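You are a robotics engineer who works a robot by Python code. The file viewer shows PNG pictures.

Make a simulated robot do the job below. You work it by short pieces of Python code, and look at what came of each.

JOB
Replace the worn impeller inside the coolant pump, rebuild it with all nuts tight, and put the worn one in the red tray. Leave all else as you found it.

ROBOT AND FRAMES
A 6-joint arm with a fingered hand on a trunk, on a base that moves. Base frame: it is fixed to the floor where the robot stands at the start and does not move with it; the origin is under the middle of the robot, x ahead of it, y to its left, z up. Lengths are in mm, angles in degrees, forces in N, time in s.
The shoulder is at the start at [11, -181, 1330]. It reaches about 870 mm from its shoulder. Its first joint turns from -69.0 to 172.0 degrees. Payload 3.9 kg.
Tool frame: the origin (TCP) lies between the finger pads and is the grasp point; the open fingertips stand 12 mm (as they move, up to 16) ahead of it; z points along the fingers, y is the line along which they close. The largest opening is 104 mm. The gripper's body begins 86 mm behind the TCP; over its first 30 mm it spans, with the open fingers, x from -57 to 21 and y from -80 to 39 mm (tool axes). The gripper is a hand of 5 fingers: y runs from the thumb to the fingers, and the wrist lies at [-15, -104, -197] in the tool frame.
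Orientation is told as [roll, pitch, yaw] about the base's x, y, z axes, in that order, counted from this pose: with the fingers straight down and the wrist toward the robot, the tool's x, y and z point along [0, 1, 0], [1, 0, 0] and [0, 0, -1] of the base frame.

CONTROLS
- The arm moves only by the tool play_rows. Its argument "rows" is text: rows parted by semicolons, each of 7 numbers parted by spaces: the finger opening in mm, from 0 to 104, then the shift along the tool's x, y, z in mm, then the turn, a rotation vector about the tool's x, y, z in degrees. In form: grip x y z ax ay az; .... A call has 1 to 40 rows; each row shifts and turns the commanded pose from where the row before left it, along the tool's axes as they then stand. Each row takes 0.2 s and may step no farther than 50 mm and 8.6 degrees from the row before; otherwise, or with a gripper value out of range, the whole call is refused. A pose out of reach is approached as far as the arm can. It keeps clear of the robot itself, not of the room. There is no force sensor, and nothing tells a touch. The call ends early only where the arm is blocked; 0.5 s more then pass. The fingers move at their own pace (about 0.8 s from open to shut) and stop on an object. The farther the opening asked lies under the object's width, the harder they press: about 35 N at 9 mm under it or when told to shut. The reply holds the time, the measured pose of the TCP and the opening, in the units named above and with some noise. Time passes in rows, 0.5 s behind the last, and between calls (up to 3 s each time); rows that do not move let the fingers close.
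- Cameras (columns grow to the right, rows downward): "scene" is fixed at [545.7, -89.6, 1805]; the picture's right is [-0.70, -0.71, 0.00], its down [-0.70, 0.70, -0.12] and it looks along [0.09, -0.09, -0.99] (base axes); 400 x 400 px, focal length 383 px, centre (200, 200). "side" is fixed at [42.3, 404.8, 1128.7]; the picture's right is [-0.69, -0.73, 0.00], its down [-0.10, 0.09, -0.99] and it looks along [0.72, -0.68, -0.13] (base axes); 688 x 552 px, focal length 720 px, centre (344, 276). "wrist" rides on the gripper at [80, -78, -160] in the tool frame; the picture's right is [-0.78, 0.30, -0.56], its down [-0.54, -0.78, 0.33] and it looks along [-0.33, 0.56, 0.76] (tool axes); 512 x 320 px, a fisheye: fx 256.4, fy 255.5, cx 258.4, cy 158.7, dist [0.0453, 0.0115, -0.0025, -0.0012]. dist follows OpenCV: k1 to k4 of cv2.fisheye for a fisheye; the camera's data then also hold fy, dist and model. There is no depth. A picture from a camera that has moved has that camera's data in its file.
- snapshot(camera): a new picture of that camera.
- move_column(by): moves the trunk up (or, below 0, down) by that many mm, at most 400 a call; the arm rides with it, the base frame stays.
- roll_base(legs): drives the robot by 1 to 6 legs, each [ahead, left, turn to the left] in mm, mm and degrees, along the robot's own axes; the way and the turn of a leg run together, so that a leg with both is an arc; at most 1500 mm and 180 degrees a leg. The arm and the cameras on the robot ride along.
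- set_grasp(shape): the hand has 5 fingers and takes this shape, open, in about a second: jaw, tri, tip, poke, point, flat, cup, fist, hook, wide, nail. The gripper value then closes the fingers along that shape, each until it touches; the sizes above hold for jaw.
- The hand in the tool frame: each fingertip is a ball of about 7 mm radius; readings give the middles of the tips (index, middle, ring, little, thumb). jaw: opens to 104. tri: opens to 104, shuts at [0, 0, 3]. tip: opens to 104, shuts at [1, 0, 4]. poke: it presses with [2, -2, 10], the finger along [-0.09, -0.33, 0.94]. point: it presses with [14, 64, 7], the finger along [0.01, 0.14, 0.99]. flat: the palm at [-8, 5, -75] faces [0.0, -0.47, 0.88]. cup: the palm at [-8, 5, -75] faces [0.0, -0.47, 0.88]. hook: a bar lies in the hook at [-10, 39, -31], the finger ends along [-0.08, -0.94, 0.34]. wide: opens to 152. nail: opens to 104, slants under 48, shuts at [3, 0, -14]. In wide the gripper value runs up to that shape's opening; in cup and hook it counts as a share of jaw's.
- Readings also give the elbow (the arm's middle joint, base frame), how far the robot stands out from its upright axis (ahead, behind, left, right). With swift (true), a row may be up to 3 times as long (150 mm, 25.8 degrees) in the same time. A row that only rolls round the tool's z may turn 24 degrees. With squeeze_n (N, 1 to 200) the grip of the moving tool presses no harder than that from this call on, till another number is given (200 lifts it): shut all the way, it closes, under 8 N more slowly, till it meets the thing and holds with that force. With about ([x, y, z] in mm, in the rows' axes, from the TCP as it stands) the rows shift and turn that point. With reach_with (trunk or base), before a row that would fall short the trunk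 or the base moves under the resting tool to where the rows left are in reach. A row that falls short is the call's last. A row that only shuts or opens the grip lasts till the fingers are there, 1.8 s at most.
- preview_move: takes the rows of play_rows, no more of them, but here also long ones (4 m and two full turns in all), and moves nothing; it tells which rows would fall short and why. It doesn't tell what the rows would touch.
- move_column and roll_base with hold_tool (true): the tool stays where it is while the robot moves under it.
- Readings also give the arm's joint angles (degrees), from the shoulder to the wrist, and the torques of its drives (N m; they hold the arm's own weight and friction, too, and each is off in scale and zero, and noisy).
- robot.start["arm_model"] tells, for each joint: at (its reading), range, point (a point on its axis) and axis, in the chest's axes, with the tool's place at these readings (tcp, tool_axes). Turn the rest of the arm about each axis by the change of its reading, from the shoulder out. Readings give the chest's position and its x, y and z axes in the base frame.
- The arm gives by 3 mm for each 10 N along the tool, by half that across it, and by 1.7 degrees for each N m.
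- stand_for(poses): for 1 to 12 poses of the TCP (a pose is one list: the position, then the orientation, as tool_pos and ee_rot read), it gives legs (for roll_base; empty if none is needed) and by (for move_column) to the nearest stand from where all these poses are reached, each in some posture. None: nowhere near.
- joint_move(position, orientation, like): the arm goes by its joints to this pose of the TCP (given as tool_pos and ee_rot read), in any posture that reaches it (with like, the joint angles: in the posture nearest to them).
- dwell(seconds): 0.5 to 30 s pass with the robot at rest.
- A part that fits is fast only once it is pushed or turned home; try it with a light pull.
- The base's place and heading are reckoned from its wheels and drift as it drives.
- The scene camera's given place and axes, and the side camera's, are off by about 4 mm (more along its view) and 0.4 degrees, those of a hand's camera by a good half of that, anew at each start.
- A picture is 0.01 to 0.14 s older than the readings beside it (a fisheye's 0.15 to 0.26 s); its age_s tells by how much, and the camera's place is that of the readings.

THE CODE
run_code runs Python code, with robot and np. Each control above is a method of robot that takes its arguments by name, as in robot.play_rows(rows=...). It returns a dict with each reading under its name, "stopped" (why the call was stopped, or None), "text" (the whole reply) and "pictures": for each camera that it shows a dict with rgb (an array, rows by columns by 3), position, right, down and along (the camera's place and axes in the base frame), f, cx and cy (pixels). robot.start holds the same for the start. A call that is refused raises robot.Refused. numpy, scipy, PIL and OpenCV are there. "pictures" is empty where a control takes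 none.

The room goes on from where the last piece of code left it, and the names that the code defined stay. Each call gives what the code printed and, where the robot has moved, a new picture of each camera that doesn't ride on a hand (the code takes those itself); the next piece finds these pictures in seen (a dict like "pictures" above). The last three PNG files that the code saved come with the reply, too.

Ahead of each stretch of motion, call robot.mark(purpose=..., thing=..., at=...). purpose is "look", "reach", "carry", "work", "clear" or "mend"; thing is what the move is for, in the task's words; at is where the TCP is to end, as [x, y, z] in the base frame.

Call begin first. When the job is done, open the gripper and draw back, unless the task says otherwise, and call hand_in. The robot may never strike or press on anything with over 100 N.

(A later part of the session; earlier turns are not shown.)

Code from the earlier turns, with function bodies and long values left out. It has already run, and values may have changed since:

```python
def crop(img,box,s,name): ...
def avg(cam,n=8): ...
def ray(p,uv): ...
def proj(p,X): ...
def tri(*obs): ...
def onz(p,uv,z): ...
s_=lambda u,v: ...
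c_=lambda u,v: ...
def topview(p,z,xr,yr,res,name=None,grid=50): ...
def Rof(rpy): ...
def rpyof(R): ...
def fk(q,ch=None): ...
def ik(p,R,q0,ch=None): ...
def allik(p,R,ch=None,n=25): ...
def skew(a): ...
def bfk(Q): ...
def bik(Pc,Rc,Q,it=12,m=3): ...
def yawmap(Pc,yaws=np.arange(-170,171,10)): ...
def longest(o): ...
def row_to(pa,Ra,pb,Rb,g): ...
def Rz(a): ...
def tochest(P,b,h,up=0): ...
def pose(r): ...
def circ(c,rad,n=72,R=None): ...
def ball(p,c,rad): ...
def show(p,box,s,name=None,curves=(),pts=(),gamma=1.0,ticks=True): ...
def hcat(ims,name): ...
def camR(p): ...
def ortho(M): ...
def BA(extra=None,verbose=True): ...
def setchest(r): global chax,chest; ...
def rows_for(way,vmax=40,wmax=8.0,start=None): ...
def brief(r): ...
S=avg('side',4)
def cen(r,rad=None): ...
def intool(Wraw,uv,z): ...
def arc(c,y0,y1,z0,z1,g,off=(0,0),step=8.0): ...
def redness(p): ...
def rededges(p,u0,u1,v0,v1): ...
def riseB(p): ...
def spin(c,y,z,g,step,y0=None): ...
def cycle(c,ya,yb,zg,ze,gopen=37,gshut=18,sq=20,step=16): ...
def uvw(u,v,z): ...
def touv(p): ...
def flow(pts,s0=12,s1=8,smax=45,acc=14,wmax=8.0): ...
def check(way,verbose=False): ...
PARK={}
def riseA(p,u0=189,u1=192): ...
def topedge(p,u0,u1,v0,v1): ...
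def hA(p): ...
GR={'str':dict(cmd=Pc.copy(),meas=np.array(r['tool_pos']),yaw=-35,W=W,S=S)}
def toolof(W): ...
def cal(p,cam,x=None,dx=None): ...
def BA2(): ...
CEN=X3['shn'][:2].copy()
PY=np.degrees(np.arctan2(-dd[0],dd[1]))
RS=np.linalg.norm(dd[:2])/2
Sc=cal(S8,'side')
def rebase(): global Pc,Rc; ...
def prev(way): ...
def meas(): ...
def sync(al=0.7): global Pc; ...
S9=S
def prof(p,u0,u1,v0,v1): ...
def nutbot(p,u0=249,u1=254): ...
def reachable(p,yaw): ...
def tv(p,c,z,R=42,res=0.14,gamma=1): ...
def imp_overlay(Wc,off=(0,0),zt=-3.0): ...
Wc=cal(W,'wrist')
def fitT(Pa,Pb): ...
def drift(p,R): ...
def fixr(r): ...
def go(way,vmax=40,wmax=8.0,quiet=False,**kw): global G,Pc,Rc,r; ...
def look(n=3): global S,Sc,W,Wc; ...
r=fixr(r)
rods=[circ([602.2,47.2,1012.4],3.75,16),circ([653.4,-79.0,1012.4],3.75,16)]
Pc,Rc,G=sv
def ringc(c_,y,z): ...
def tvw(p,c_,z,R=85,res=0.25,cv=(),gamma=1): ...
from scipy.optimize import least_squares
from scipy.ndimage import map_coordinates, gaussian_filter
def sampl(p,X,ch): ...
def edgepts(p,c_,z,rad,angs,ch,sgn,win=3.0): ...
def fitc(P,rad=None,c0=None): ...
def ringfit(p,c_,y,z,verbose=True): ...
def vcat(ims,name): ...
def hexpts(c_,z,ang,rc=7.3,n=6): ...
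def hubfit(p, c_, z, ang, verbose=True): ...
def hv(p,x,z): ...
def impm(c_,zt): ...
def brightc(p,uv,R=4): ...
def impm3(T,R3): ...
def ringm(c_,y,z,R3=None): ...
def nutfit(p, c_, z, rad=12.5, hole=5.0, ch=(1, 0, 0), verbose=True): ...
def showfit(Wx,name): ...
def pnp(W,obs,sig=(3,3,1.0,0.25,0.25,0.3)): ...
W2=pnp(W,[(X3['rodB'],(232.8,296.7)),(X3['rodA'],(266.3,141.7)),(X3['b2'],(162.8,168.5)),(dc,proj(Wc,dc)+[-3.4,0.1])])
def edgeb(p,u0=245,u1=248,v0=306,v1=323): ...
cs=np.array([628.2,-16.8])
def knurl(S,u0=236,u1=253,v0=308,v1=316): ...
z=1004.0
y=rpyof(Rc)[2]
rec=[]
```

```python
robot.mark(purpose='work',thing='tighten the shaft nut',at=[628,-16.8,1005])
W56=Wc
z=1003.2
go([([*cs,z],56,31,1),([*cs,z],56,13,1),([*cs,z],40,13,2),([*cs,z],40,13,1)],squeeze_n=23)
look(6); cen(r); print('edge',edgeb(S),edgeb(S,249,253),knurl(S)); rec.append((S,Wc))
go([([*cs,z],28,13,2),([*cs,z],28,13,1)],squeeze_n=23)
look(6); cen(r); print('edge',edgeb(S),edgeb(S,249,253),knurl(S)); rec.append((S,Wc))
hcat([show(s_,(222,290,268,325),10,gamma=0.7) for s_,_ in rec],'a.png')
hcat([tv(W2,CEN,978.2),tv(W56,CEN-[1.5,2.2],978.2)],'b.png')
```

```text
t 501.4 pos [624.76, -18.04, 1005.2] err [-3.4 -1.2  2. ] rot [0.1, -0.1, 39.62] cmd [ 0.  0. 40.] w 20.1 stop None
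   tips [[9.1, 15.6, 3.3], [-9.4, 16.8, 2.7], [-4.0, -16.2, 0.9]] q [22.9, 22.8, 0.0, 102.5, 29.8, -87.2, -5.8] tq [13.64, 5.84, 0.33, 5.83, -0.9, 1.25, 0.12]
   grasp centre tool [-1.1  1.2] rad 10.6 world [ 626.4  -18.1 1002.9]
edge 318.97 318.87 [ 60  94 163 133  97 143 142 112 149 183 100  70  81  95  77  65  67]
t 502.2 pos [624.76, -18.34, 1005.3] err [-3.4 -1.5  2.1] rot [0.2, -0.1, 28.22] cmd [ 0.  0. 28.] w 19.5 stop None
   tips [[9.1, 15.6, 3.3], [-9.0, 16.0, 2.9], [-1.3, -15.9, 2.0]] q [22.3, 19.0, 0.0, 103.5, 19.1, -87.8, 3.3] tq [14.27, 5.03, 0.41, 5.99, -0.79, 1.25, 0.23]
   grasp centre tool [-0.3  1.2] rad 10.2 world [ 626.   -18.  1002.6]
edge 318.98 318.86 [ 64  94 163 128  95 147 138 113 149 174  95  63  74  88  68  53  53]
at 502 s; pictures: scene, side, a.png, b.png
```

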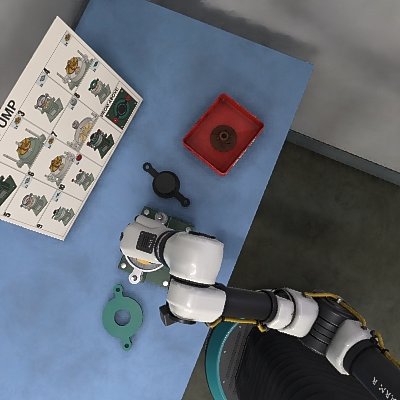

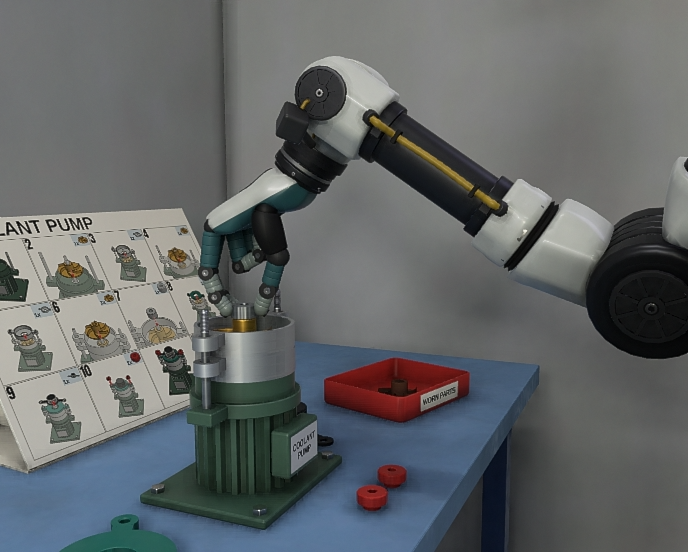

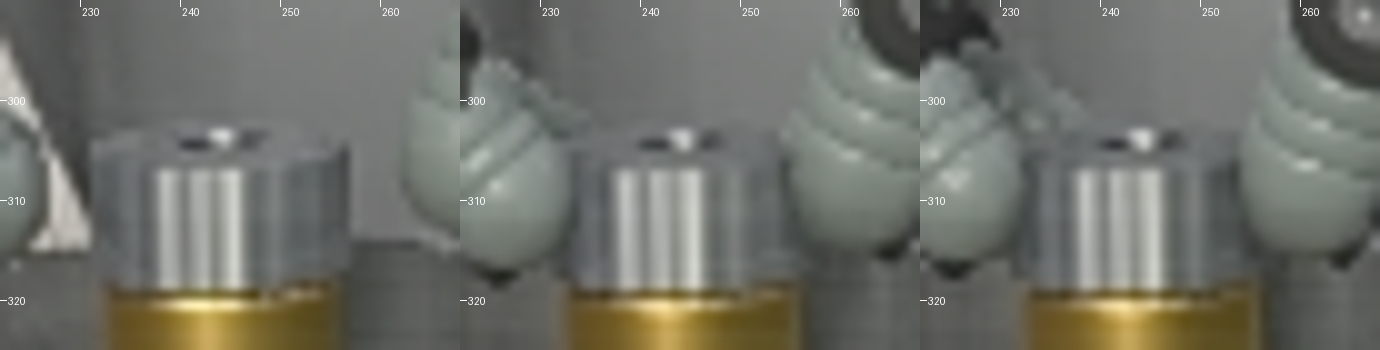

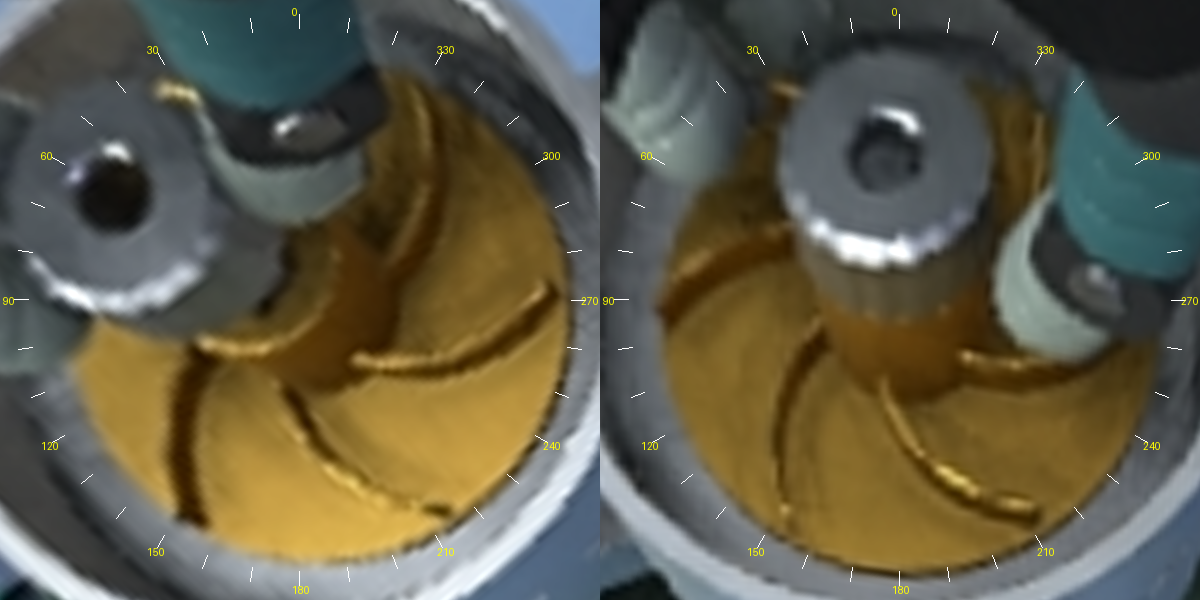

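```python
robot.mark(purpose='clear',thing='shaft nut',at=[628,-16.8,1026])
go([(Pc.copy(),28,36,1),([*cs,1012],28,38,1),([*cs,1026],29,44,1)])
look(12)
print('edge',edgeb(S),edgeb(S,249,253),edgeb(S9),edgeb(S9,249,253),nutbot(S),nutbot(S9),knurl(S))
def vshift(A,B,box,ch=None):
    u0,v0,u1,v1=box
    a_=A['rgb'].astype(float); b_=B['rgb'].astype(float)
    if ch is not None: a_=a_@np.array(ch,float); b_=b_@np.array(ch,float)
    else: a_=a_.mean(2); b_=b_.mean(2)
    pa=a_[v0-4:v1+4,u0:u1].mean(1); pb=b_[v0-4:v1+4,u0:u1].mean(1); x=np.arange(4,4+v1-v0)
    best=[]
    for s_ in np.arange(-3,3,0.02):
        q=map_coordinates(pb,[x+s_],order=3); A_=np.c_[q,np.ones_like(q)]; res=np.linalg.lstsq(A_,pa[x],rcond=None)[1]; best.append((res[0],s_))
    return round(min(best)[1],2)
print('top',vshift(S9,S,(239,303,247,311)),'top right',vshift(S9,S,(248,300,254,309)),'bottom',vshift(S9,S,(233,314,238,322),(1,0,-1)),vshift(S9,S,(250,313,255,322),(1,0,-1)),'hub',vshift(S9,S,(238,326,250,336)))
hcat([show(s_,(222,290,268,335),14,gamma=0.7) for s_ in (S9,S)],'a.png')
```

```text
t 503.9 pos [627.77, -17.35, 1028.5] err [-0.4 -0.6  2.5] rot [0.1, -0.1, 28.42] cmd [ 0.  0. 29.] w 42.9 stop None
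   tips [[8.2, 27.9, 3.8], [-9.6, 29.2, 4.1], [-0.7, -29.8, 3.1]] q [24.6, 19.5, 0.0, 105.0, 19.8, -91.4, 3.9] tq [13.67, 5.44, 0.19, 5.96, -0.61, 0.63, 0.09]
edge 318.92 318.28 318.86 318.1 318.1840909090909 318.28282208588956 [ 82  97 160 133  97 138 141 106 143 180  95  65  74  89  74  71  73]
top 0.52 top right 2.98 bottom 0.3 0.0 hub 0.2
at 504 s; pictures: scene, side, a.png
```

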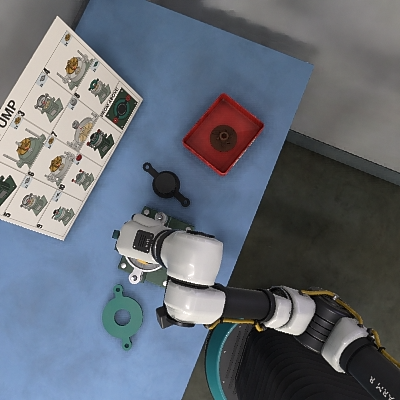

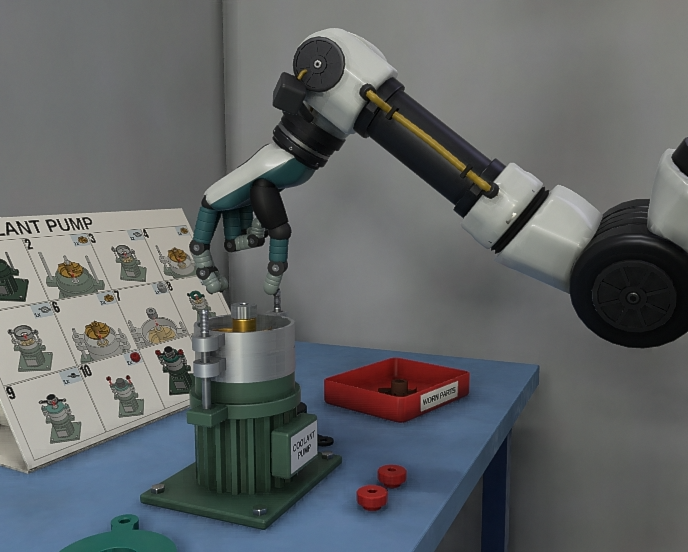

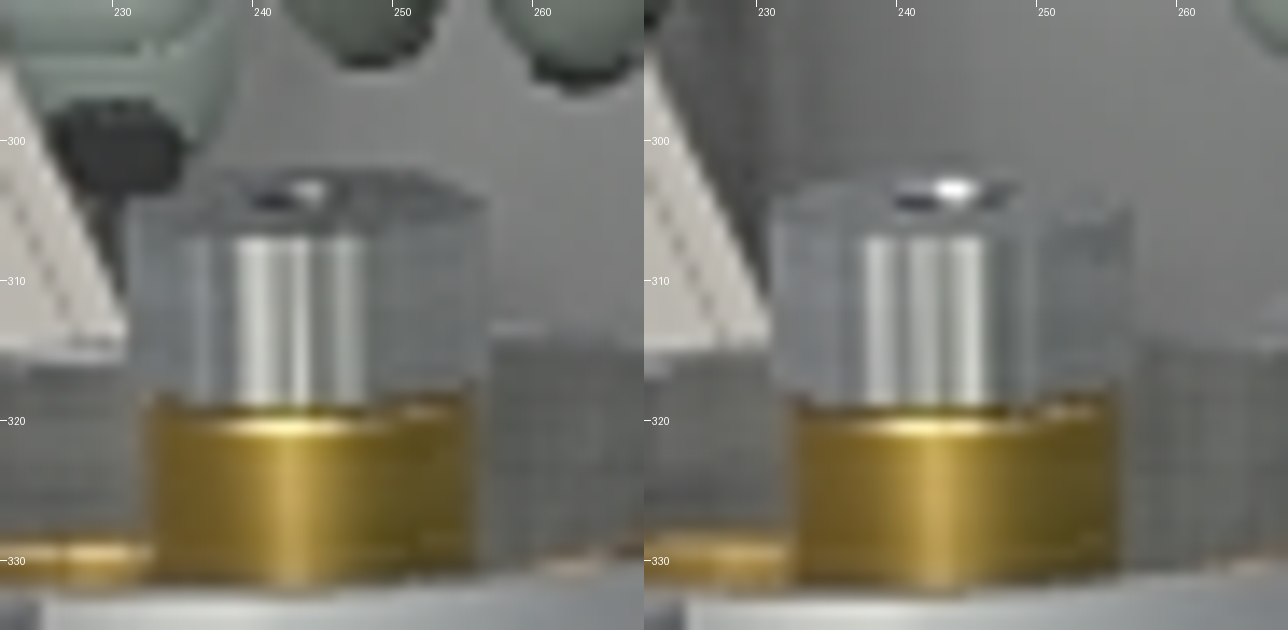

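```python
robot.mark(purpose='reach',thing='pump cover',at=[564,162,831])
pc=np.array([563.5,161.5])
w2=flow([([620,8,1038],35,56),([598,75,1038],46,76),([574,138,995],54,94),([565,159,920],55,103),([*pc,875],55,104),([*pc,851],55,104)],s0=16,s1=7)+[([*pc,851],55,104,1)]*2
assert check(w2) and prev(w2)
go(w2)
look(5); print(Wc['tool'][0], rpyof(Wc['tool'][1]), meas()[0])
Wg=cal(GR['cov']['W'],'wrist'); Wp=cal(PARK['cov']['W'],'wrist')
hcat([tvw(Wg,CEN,997.3,cv=ringc(CEN,PY,997.3)),tvw(Wc,pc,829.8,cv=ringc(pc,55,829.8))],'a.png')
```

```text
check rows 12 err 0.0 sv 83 qmin [ 22.  -7.  79.  10. -97. -29.] qmax [ 30.  18. 105.  22. -68.  -0.] elbow zmin [ 219.  -28. 1037.]
preview: every row is in reach
t 506.4 pos [562.22, 160.46, 854.3] err [-1.3 -1.   3.3] rot [0.0, 0.2, 54.52] cmd [ 0.  0. 55.] w 98.7 stop None
   tips [[9.4, 58.0, 3.4], [-9.5, 58.9, 4.4], [0.8, -59.1, 2.0]] q [22.0, -6.5, 0.0, 80.2, 10.4, -69.2, -27.9] tq [13.3, -1.12, 0.29, 7.5, -0.5, 0.65, 0.01]
[562.32 160.23 854.05] [ 0.    0.21 54.56] [562.32 160.23 854.05]
at 506 s; pictures: scene, side, a.png
```

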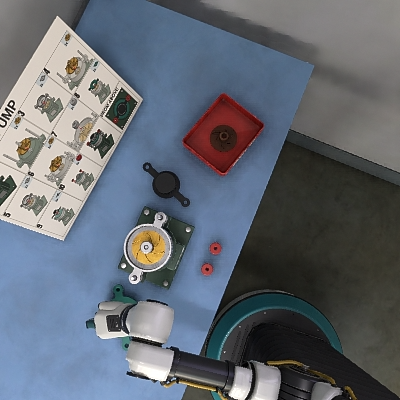

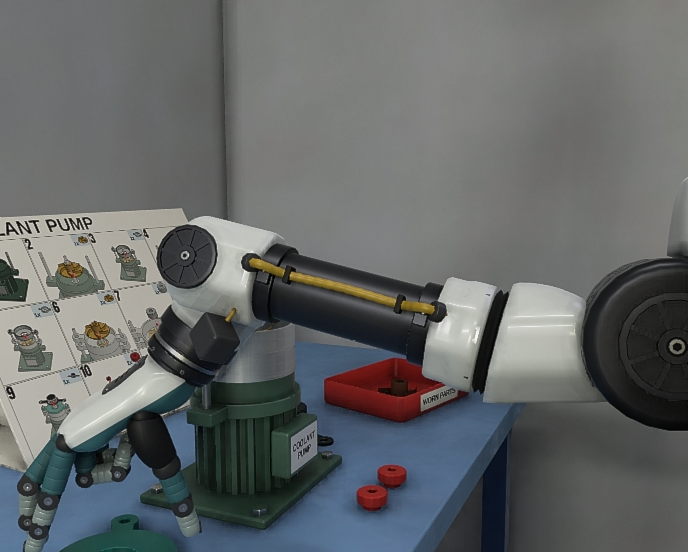

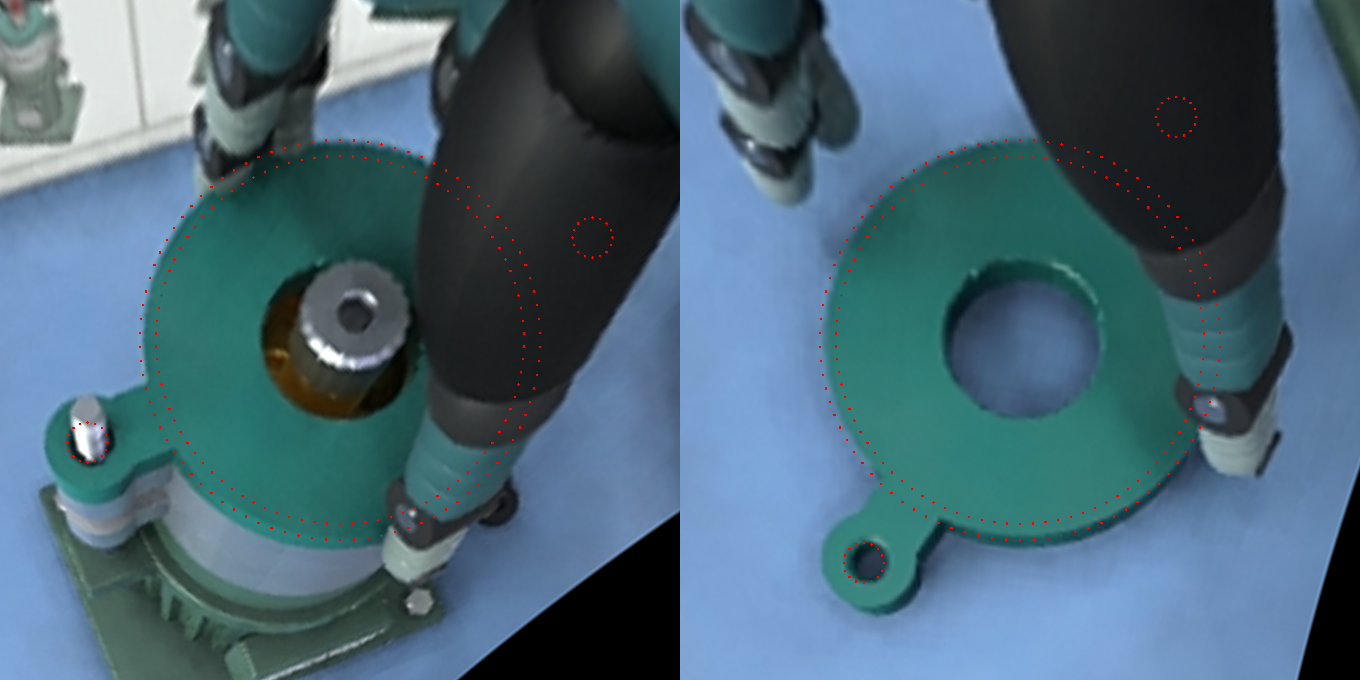

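```python
def covfit(p,c_,y,z,verbose=True,yt=None):
    c_=np.array(c_,float); yt=rpyof(p['tool'][1])[2]
    for it in range(3):
        P=edgepts(p,c_,z,49.6,yt+np.r_[np.arange(22,74,3)],(1,0,0),1)
        Ph=edgepts(p,c_,z,19.8,yt+np.arange(75,200,6),(0.5,-1,0.5),-1,win=2.0)
        s_=least_squares(lambda x:np.r_[np.linalg.norm(P[:,:2]-x,axis=1)-49.6,np.linalg.norm(Ph[:,:2]-x,axis=1)-19.8],c_,loss='soft_l1',f_scale=0.2); c_=s_.x; e1=np.median(np.abs(s_.fun))
    ec=c_+Rz(y)[:2,:2]@[0,RS]
    for it in range(3):
        P2=edgepts(p,ec,z,11.5,y+90+np.arange(-130,10,8),(1,0,0),1); f2,e2=fitc(P2,11.5,ec); ec=f2[:2]
    d=ec-c_; yy=np.degrees(np.arctan2(d[1],d[0]))-90; yy=(yy+180)%360-180
    tp,tR=p['tool']; ct=tR.T@(np.r_[c_,z]-tp); et=tR.T@(np.r_[ec,z]-tp)
    if verbose: print('cover',c_.round(2),round(e1,2),'ear',ec.round(2),round(e2,2),'dist',np.linalg.norm(d).round(2),'yaw',round(yy,2),'rel',round(yy-yt,2),'| tool',ct.round(2),et.round(2))
    return c_,ec,yy,np.r_[P,Ph],P2
o1=covfit(Wg,CEN,PY,997.3); o2=covfit(Wp,pc,55,829.8); o3=covfit(Wc,pc,55,829.8)
hcat([tvw(Wg,CEN,997.3,cv=[o1[3],o1[4]]),tvw(Wc,pc,829.8,cv=[o3[3],o3[4]])],'a.png')
```

```text
cover [627.58 -16.13] 0.11 ear [602.77  46.49] 0.15 dist 67.36 yaw 21.61 rel -0.39 | tool [-0.82  0.29 -0.49] [66.53  0.75 -0.52]
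cover [565.47 162.26] 0.09 ear [510.41 201.22] 0.08 dist 67.45 yaw 54.72 rel 0.99 | tool [-1.74 -1.4   1.04] [65.7  -2.56  1.19]
cover [563.9  160.84] 0.11 ear [508.87 199.94] 0.09 dist 67.51 yaw 54.6 rel 0.04 | tool [-0.94  1.5  24.25] [66.57  1.45 24.25]
at 506 s; pictures: a.png
```

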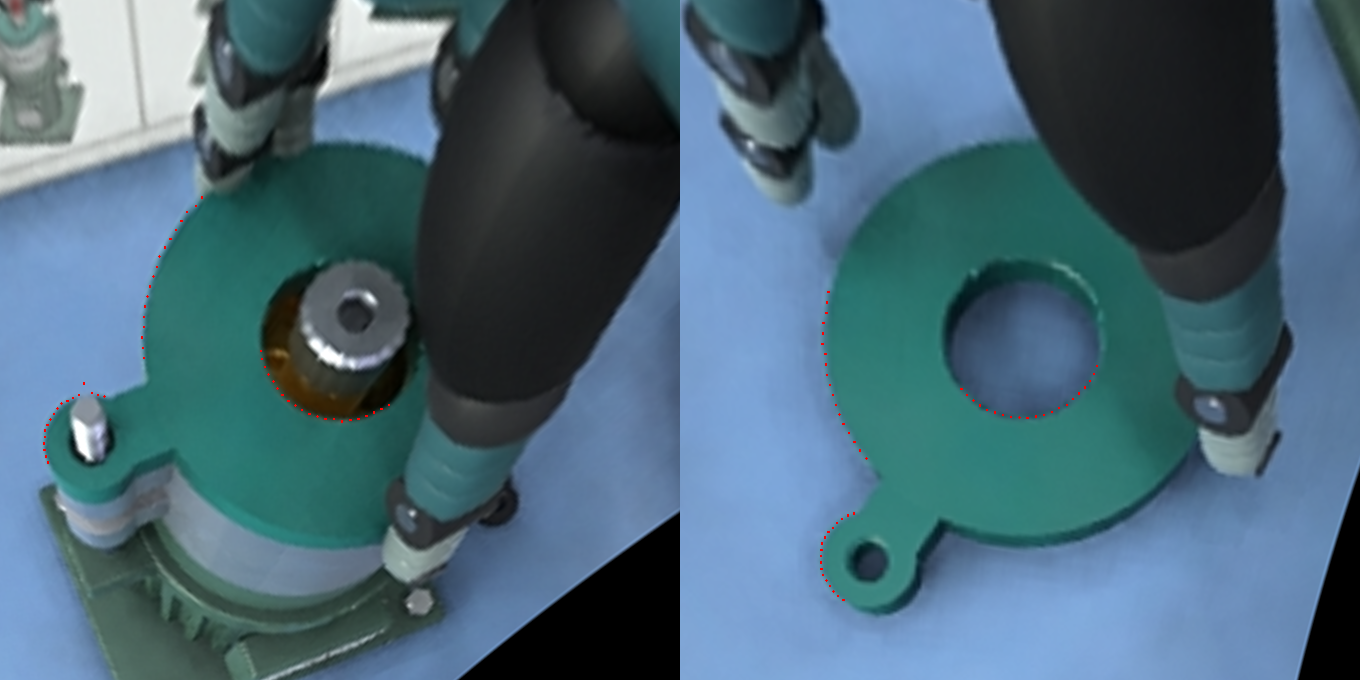

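```python
pc=pc+[0.6,0.9]
w=[([*pc,843],55,104,1),([*pc,834],55,104,1),([*pc,828.8],55,104,1),([*pc,828.8],55,104,1)]
assert check(w) and prev(w)
go(w)
look(4); print(Wc['tool'][0], rpyof(Wc['tool'][1]), meas()[0])
o3=covfit(Wc,pc,55,829.8)
hcat([show(Wp,(150,120,330,300),4),show(Wc,(150,120,330,300),4)],'a.png')
```

```text
check rows 4 err 0.0 sv 100 qmin [ 22.  -6.  75.  12. -67. -30.] qmax [ 22.  -5.  77.  13. -64. -29.] elbow zmin [ 220.  -28. 1036.]
preview: every row is in reach
t 507.6 pos [564.13, 161.35, 831.9] err [ 0.  -1.1  3.1] rot [-0.1, 0.1, 54.52] cmd [ 0.  0. 55.] w 98.7 stop None
   tips [[9.4, 58.0, 3.4], [-9.5, 58.9, 4.4], [0.8, -59.1, 2.0]] q [22.1, -6.2, 0.0, 75.9, 11.1, -65.0, -28.9] tq [13.28, -0.97, -0.02, 6.38, -0.42, 0.51, -0.06]
[563.79 161.58 831.47] [-0.06  0.05 54.58] [563.53 161.23 832.06]
cover [564.15 161.08] 0.1 ear [509.26 200.1 ] 0.08 dist 67.35 yaw 54.59 rel 0.01 | tool [-0.58 -0.2   1.67] [66.77 -0.21  1.6 ]
at 508 s; pictures: scene, side, a.png
```

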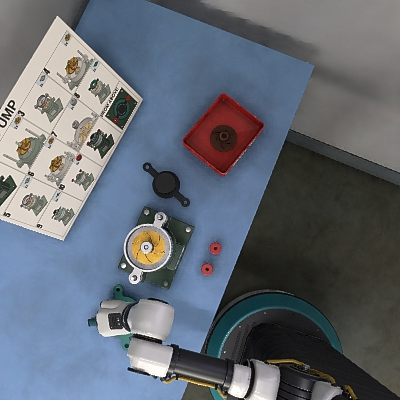

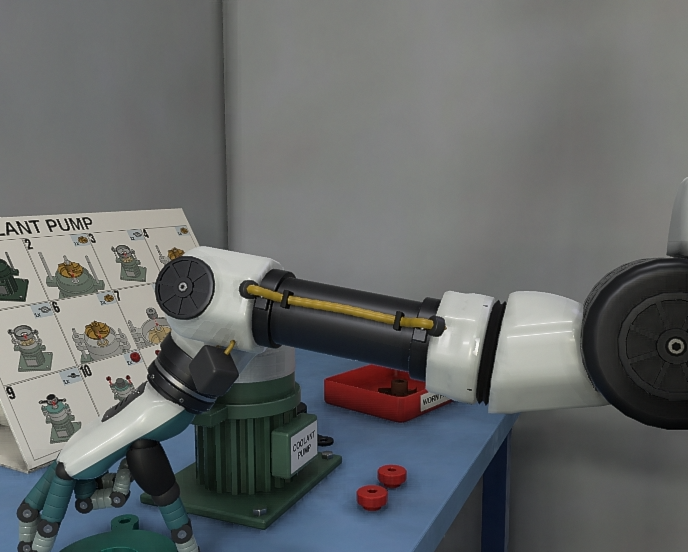

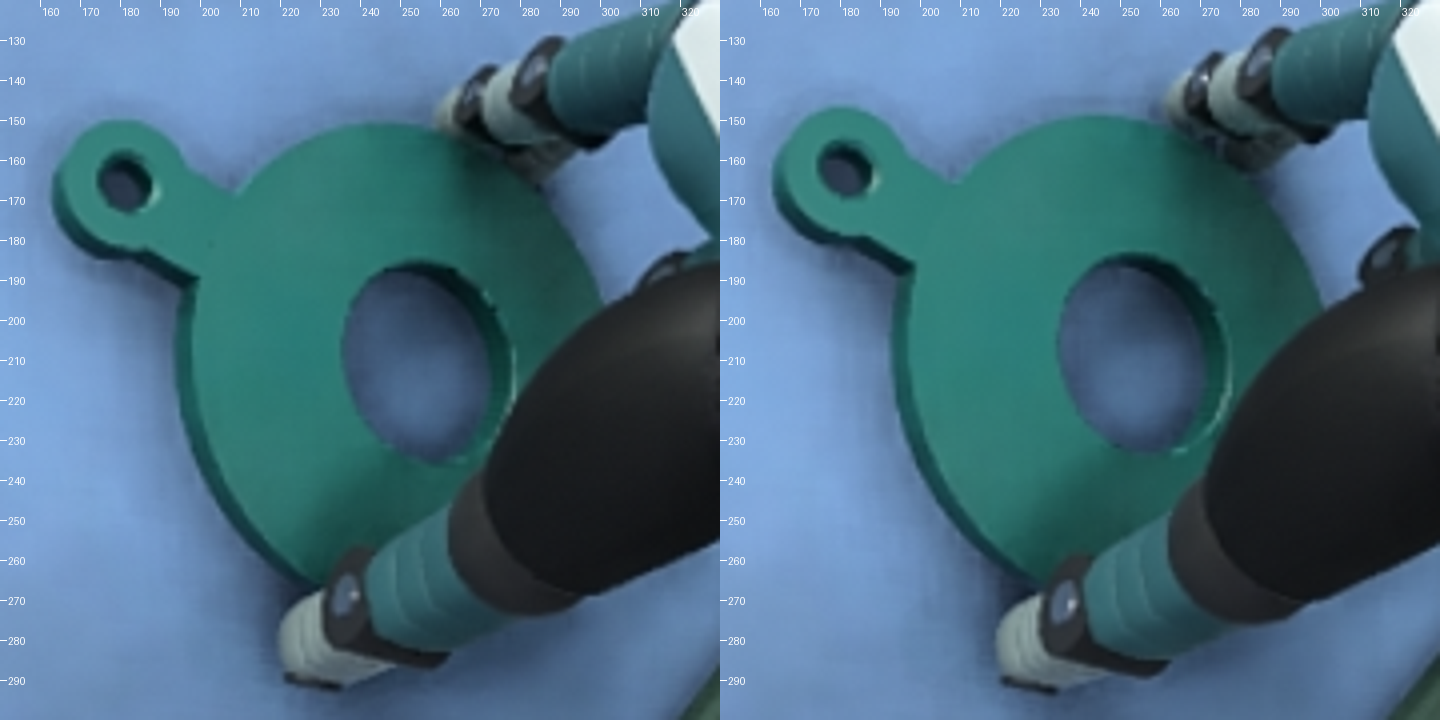

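```python
go([([*pc,827.5],55,104,1),([*pc,827.5],55,88,1),([*pc,827.5],55,88,1)],squeeze_n=20)
look(3); o3=covfit(Wc,pc,55,829.8); Wa=Wc
robot.mark(purpose='carry',thing='pump cover onto the pump',at=[627.5,-16,997])
go([([*pc,834],55,88,1),([*pc,848],55,88,1)],squeeze_n=20)
look(4); print(Wc['tool'][0], rpyof(Wc['tool'][1]), meas()[0])
o3=covfit(Wc,pc,55,Wc['tool'][0][2]-0.8)
hcat([show(Wa,(150,120,330,300),3),show(Wc,(150,120,330,300),3),show(Sc,(20,470,220,552),3)],'a.png')
```

```text
t 509.0 pos [564.53, 161.75, 831.8] err [ 0.4 -0.7  4.3] rot [-0.2, 0.1, 54.52] cmd [ 0.  0. 55.] w 93.4 stop None
   tips [[9.0, 53.1, 3.9], [-8.9, 55.4, 4.5], [1.7, -51.8, 3.0]] q [22.2, -6.2, 0.0, 75.8, 11.1, -64.7, -28.8] tq [10.89, -0.08, -0.07, 5.66, -0.54, 0.26, -0.19]
cover [564.96 162.42] 0.12 ear [509.56 200.82] 0.11 dist 67.41 yaw 55.27 rel 0.74 | tool [-0.7   0.94  1.68] [66.71  0.06  1.53]
t 509.9 pos [563.22, 160.46, 849.3] err [-0.9 -1.9  1.3] rot [0.0, 0.2, 54.52] cmd [ 0.  0. 55.] w 93.9 stop None
   tips [[9.0, 53.1, 3.9], [-9.0, 54.3, 4.4], [-0.4, -52.0, 2.3]] q [22.2, -6.4, 0.0, 79.2, 10.5, -68.4, -28.1] tq [14.14, -0.6, 0.7, 7.61, -0.49, 0.7, 0.02]
[563.06 160.16 849.49] [-0.04  0.28 54.54] [563.06 160.16 849.49]
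cover [563.79 159.84] 0.22 ear [508.38 197.84] 0.1 dist 67.19 yaw 55.56 rel 1.02 | tool [-0.78  0.17  0.8 ] [66.4  -1.03  0.76]
at 510 s; pictures: scene, side, a.png
```

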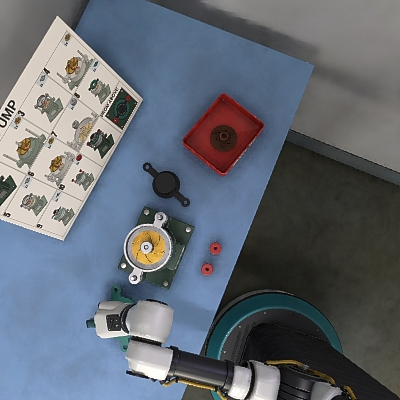

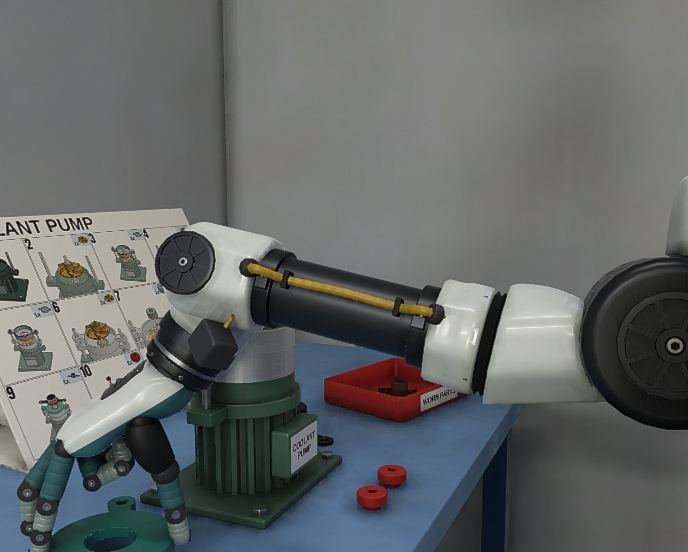

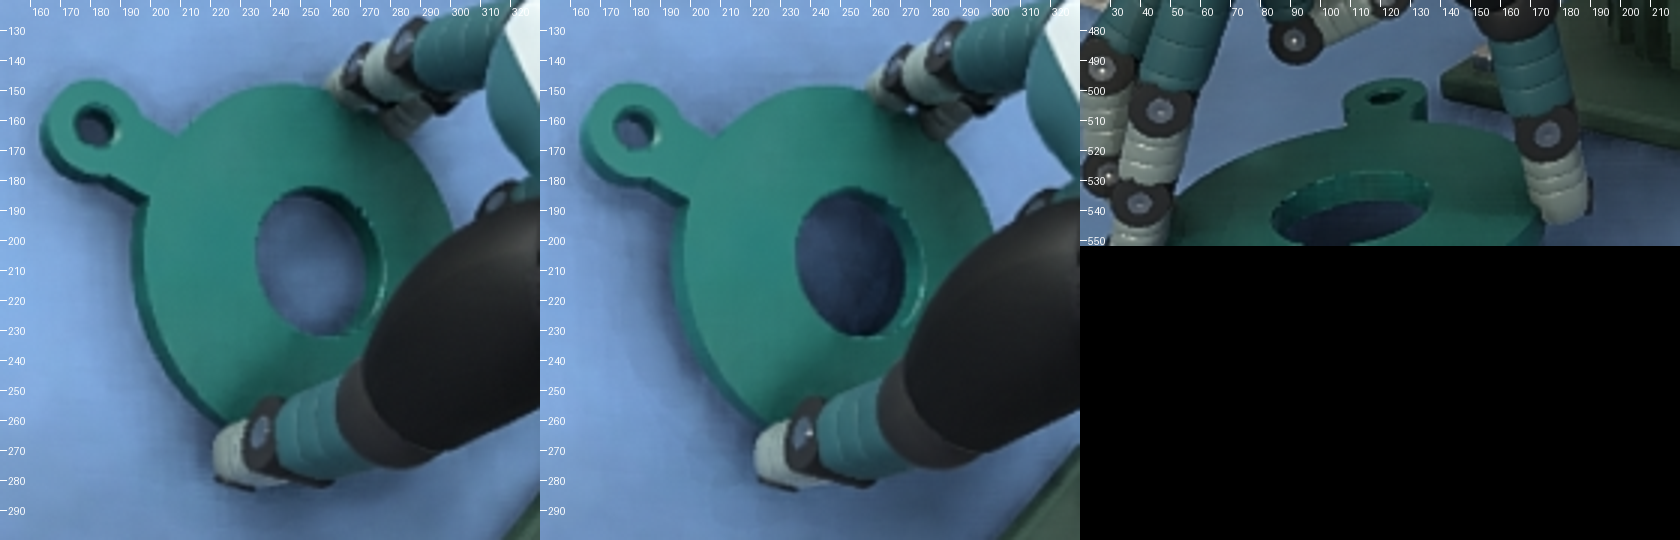

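```python
look(8)
tp,tR=Wc['tool']
def covm(c_,y,z):
    R_=Rz(y); c3=np.r_[c_,z]
    cv=[circ(c3,49.6,150),circ(c3-[0,0,9],49.6,150),circ(c3,19.8,60)]
    for s_ in (1,-1):
        e=c3+R_@[0,s_*RS,0]; cv+=[circ(e,11.5,36)]
    return cv
tips=[tp+tR@np.array(t) for t in np.array(r['fingertips'])[[0,1,4]]]
zt=tp[2]-1.7; o3=covfit(Wc,pc,55,zt)
show(Sc,(20,485,200,552),9,'a.png',curves=covm(o3[0],o3[2],zt)+[ball(Sc,t,7) for t in tips],gamma=0.7)
Wu=cal(GR['cov']['Wup'],'wrist'); print(GR['cov']['Wup']['r']['fingertips'])
hcat([show(x,(205,235,275,300),8,gamma=0.8) for x in (Wu,Wc)]+[show(Wc,(245,120,315,185),8,gamma=0.8)],'b.png')
```

```text
cover [564.27 160.1 ] 0.1 ear [508.71 198.21] 0.15 dist 67.37 yaw 55.56 rel 1.01 | tool [-1.01  0.66  1.7 ] [66.35 -0.53  1.66]
[[9.7, 53.7, 3.7], [-9.2, 54.4, 4.7], [-24.4, -5.2, -64.6], [-36.5, -6.7, -70.0], [-0.5, -54.9, 2.8]]
at 510 s; pictures: a.png, b.png
```

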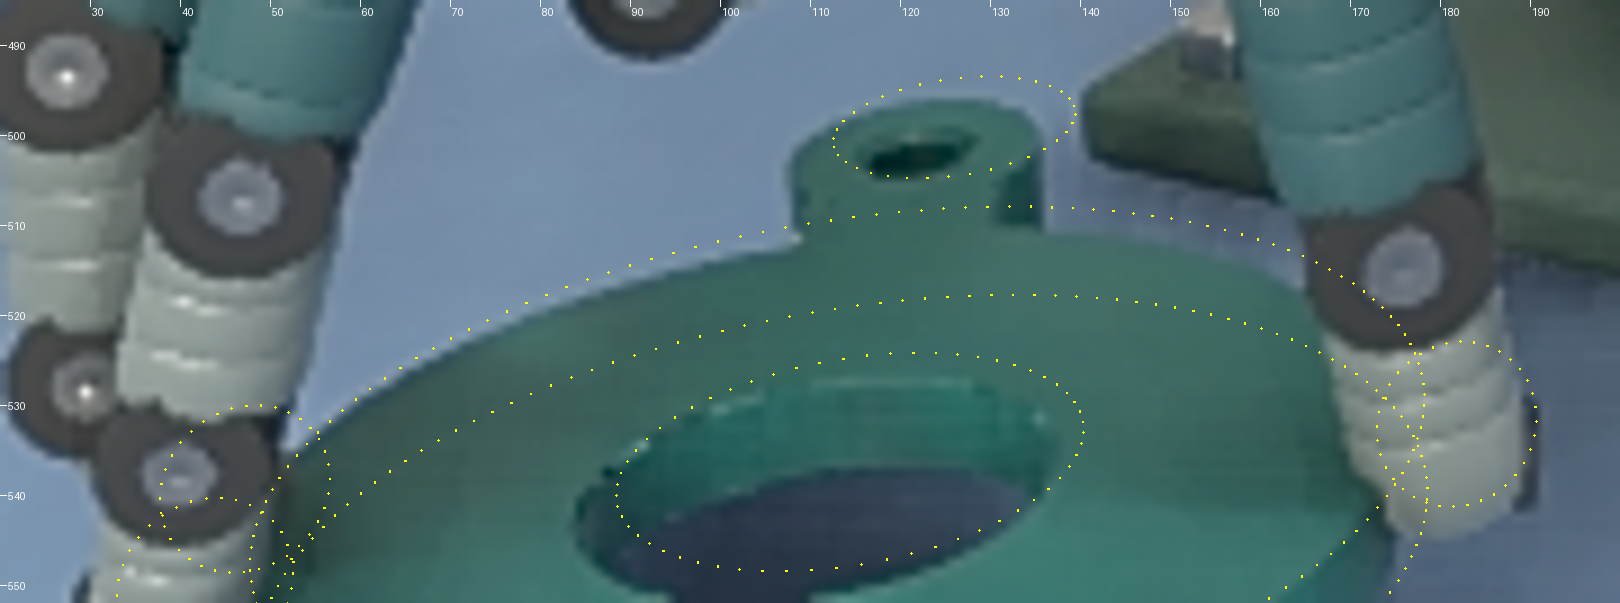

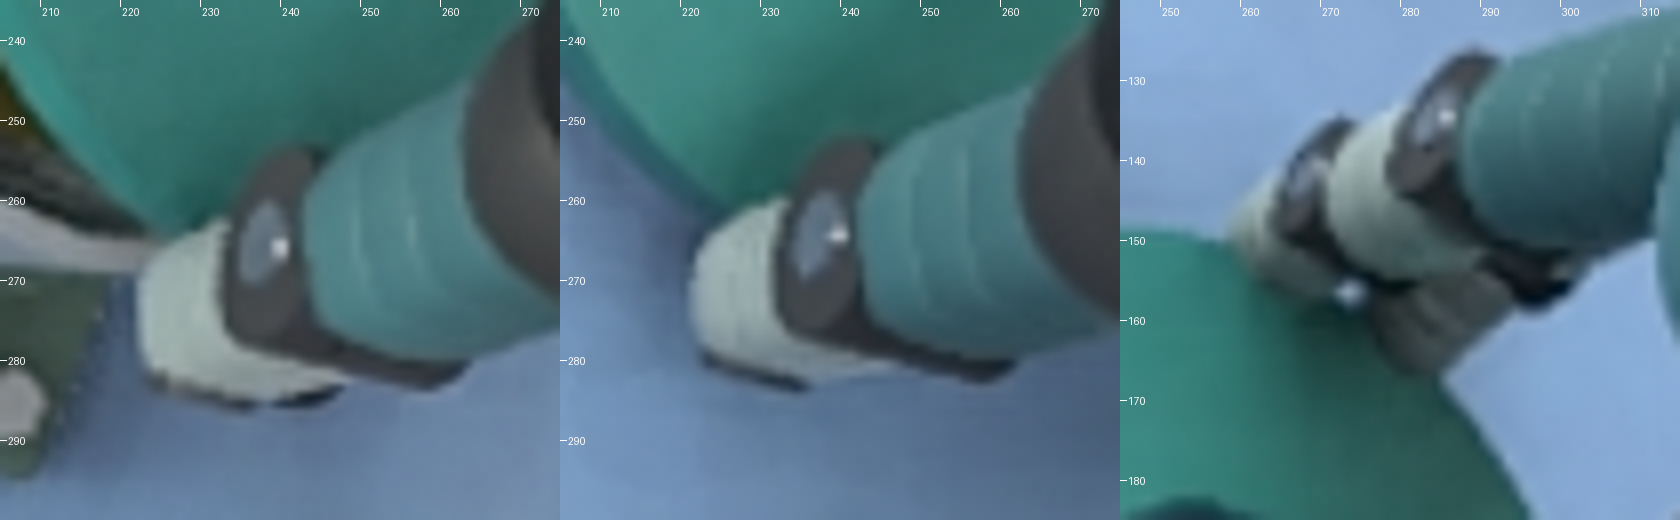

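```python
cr=np.array([626.8,-16.2])
w=flow([([565.5,160,900],55,88),([573,140,990],54,88),([595,82,1042],47,88),([621,3,1044],28,88),([*cr,1036],21.6,88),([*cr,1026],21.4,88)],s0=12,s1=5,smax=34,acc=10)+[([*cr,1026],21.4,88,1)]*2
assert check(w) and prev(w)
go(w,squeeze_n=20)
look(6); print(Wc['tool'][0], rpyof(Wc['tool'][1]), meas()[0])
zt=Wc['tool'][0][2]-1.7
o3=covfit(Wc,CEN,22,zt)
def covm(c_,y,z):
    R_=Rz(y); c3=np.r_[c_,z]
    cv=[circ(c3,49.8,150),circ(c3-[0,0,9],49.8,150)]
    for s_ in (1,-1):
        e=c3+R_@[0,s_*RS,0]; cv+=[circ(e,11.6,36),circ(e-[0,0,9],11.6,36)]
    return cv
Sg=cal(GR['cov']['S'],'side')
a0=show(Sg,(180,295,305,345),10,curves=covm(CEN,PY,997.3)+rods,gamma=0.8)
a=show(Sc,(180,268,305,320),10,curves=covm(CEN,PY,zt)+rods,gamma=0.8); vcat([a0,a],'a.png')
show(Wc,(150,130,300,250),7,'b.png',curves=rods+[circ([*CEN,1007.15],12.5,36),circ([*CEN,1007.15],4.6,16)])
```

```text
check rows 15 err 0.0 sv 83 qmin [ 23.  -6.  81.  11. -97. -28.] qmax [ 31.  17. 105.  19. -70.   9.] elbow zmin [ 220.  -26. 1038.]
preview: every row is in reach
t 512.9 pos [625.26, -18.34, 1026.4] err [-1.5 -2.1  0.4] rot [-0.1, 0.1, 21.12] cmd [ 0.   0.  21.4] w 93.2 stop None
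   tips [[7.9, 52.7, 4.9], [-9.0, 54.3, 4.4], [-0.2, -53.0, 3.2]] q [24.4, 16.5, 0.0, 105.4, 12.4, -92.5, 8.6] tq [14.66, 4.54, 0.5, 6.48, -0.75, 0.8, 0.03]
[ 624.99  -18.55 1026.79] [-0.17  0.12 21.11] [ 624.99  -18.55 1026.79]
cover [625.13 -19.74] 0.22 ear [600.23  42.7 ] 0.01 dist 67.22 yaw 21.74 rel 0.64 | tool [-1.16 -0.3   1.7 ] [66.05 -1.04  1.51]
at 513 s; pictures: scene, side, a.png, b.png
```

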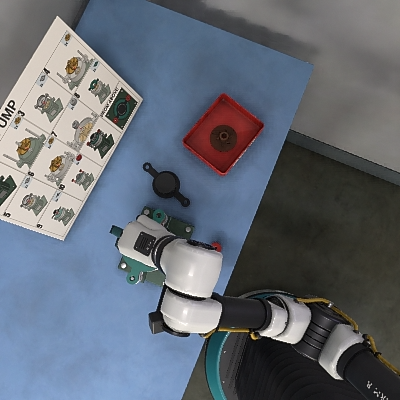

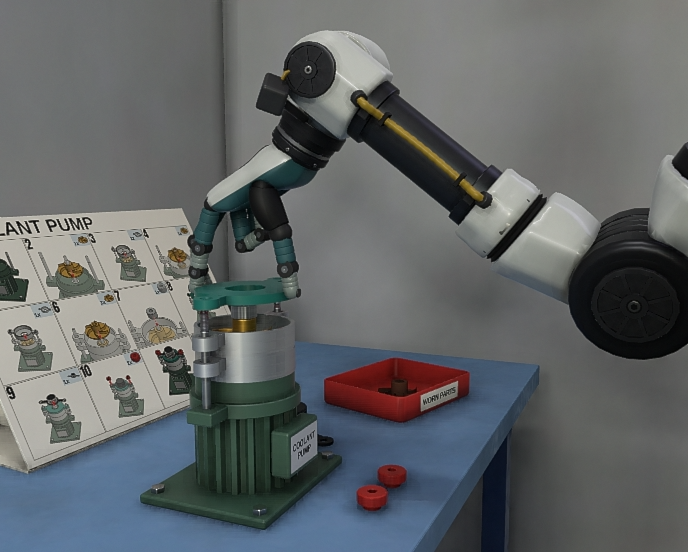

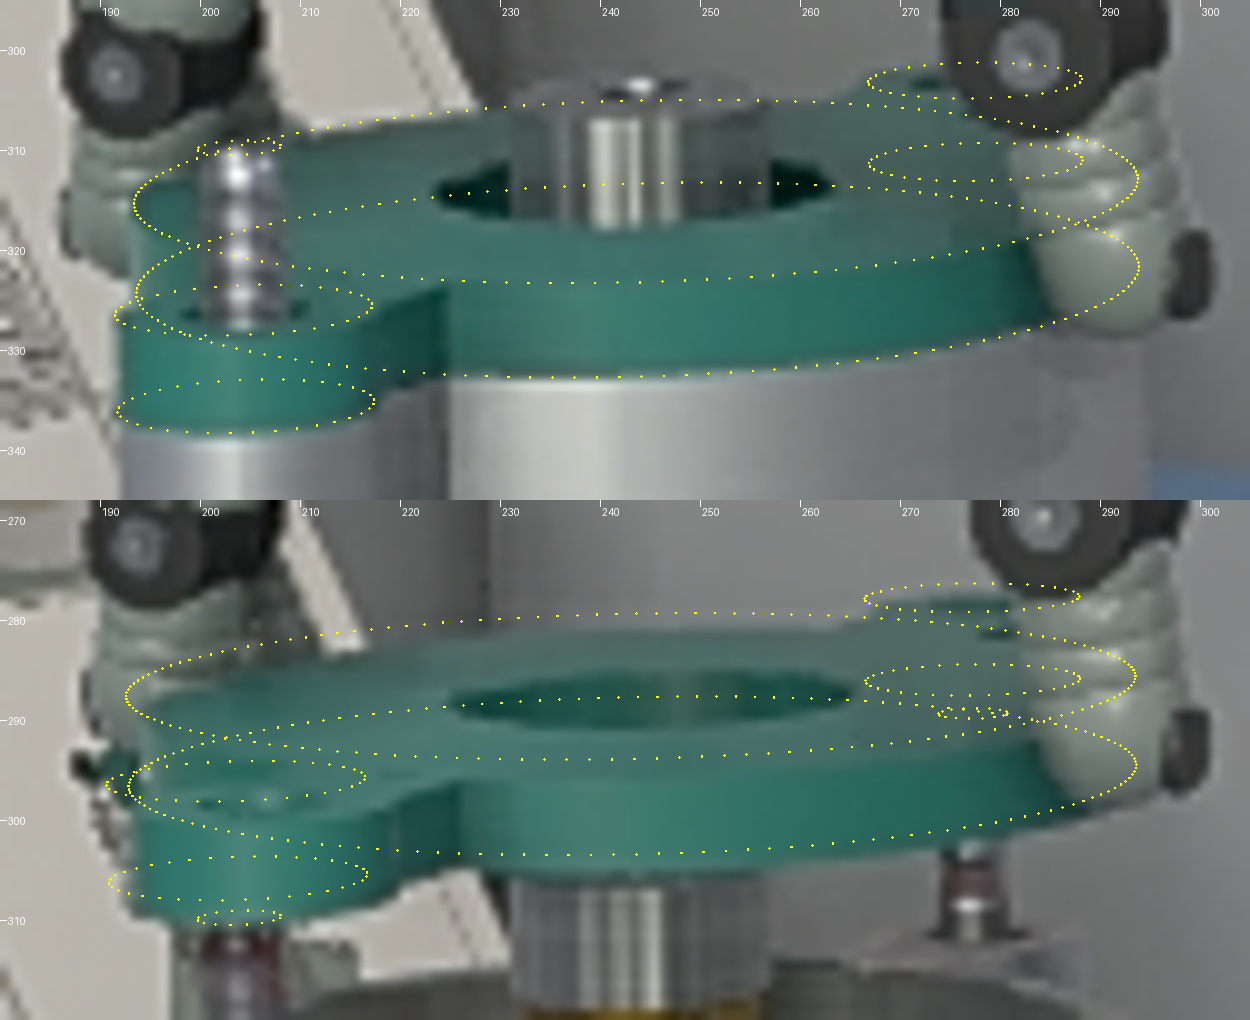

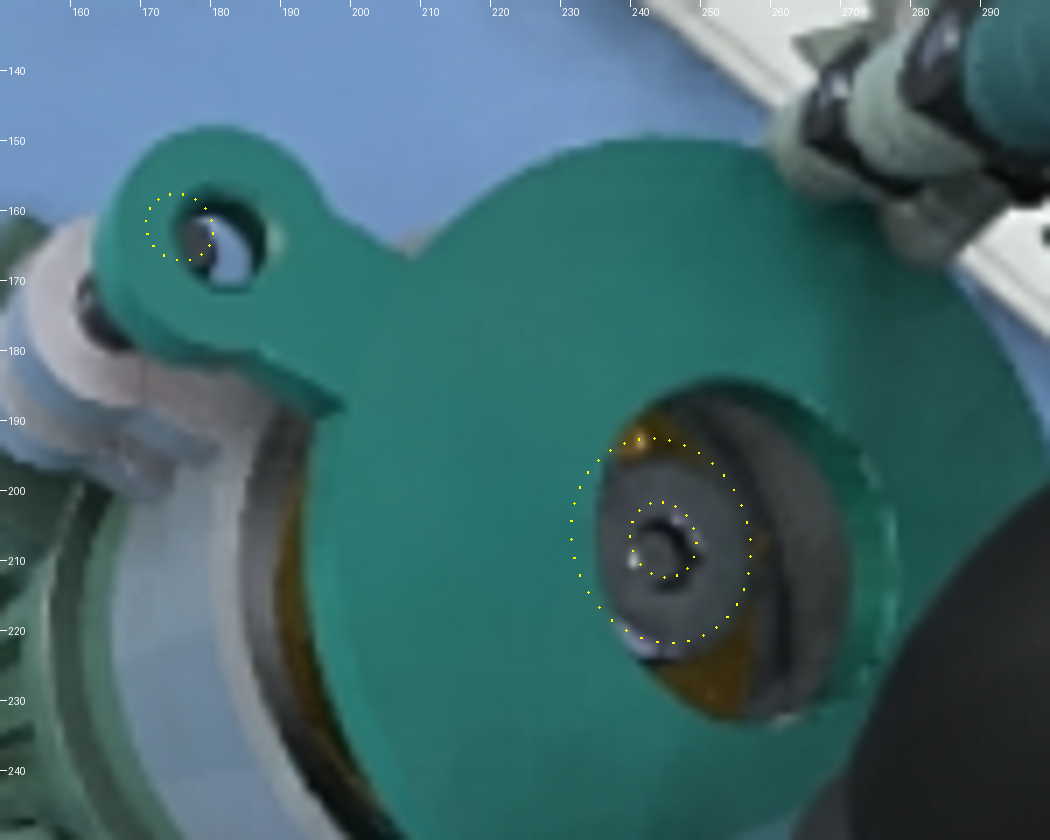

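```python
cr=cr+[0.4,2.5]
go([([*cr,1026.6],21.5,88,1),([*cr,1026.2],21.5,88,1)],squeeze_n=20)
look(6); print(Wc['tool'][0], rpyof(Wc['tool'][1]), meas()[0])
zt=1023.5
o3=covfit(Wc,CEN,22,zt)
a=show(Sc,(180,268,305,320),10,curves=covm(CEN,PY,zt)+rods,gamma=0.8); vcat([a0,a],'a.png')
show(Wc,(150,130,300,250),7,'b.png',curves=rods+[circ([*CEN,1007.15],12.5,36),circ([*CEN,1007.15],4.6,16)])
```

```text
t 513.6 pos [626.58, -14.75, 1026.5] err [-0.6 -1.1  0.3] rot [-0.2, 0.2, 21.32] cmd [ 0.   0.  21.5] w 93.2 stop None
   tips [[7.9, 52.7, 4.9], [-9.0, 54.3, 4.4], [-0.2, -53.0, 3.2]] q [24.8, 15.9, 0.0, 104.9, 11.9, -92.5, 8.3] tq [14.35, 4.97, 0.44, 6.07, -0.85, 0.91, -0.09]
[ 626.42  -14.18 1027.27] [-0.14  0.19 21.22] [ 625.95  -14.39 1027.17]
cover [627.69 -15.51] 0.1 ear [601.94  47.02] 0.09 dist 67.62 yaw 22.38 rel 1.16 | tool [-1.68  0.72  3.77] [65.92 -0.65  3.61]
at 514 s; pictures: scene, side, a.png, b.png
```

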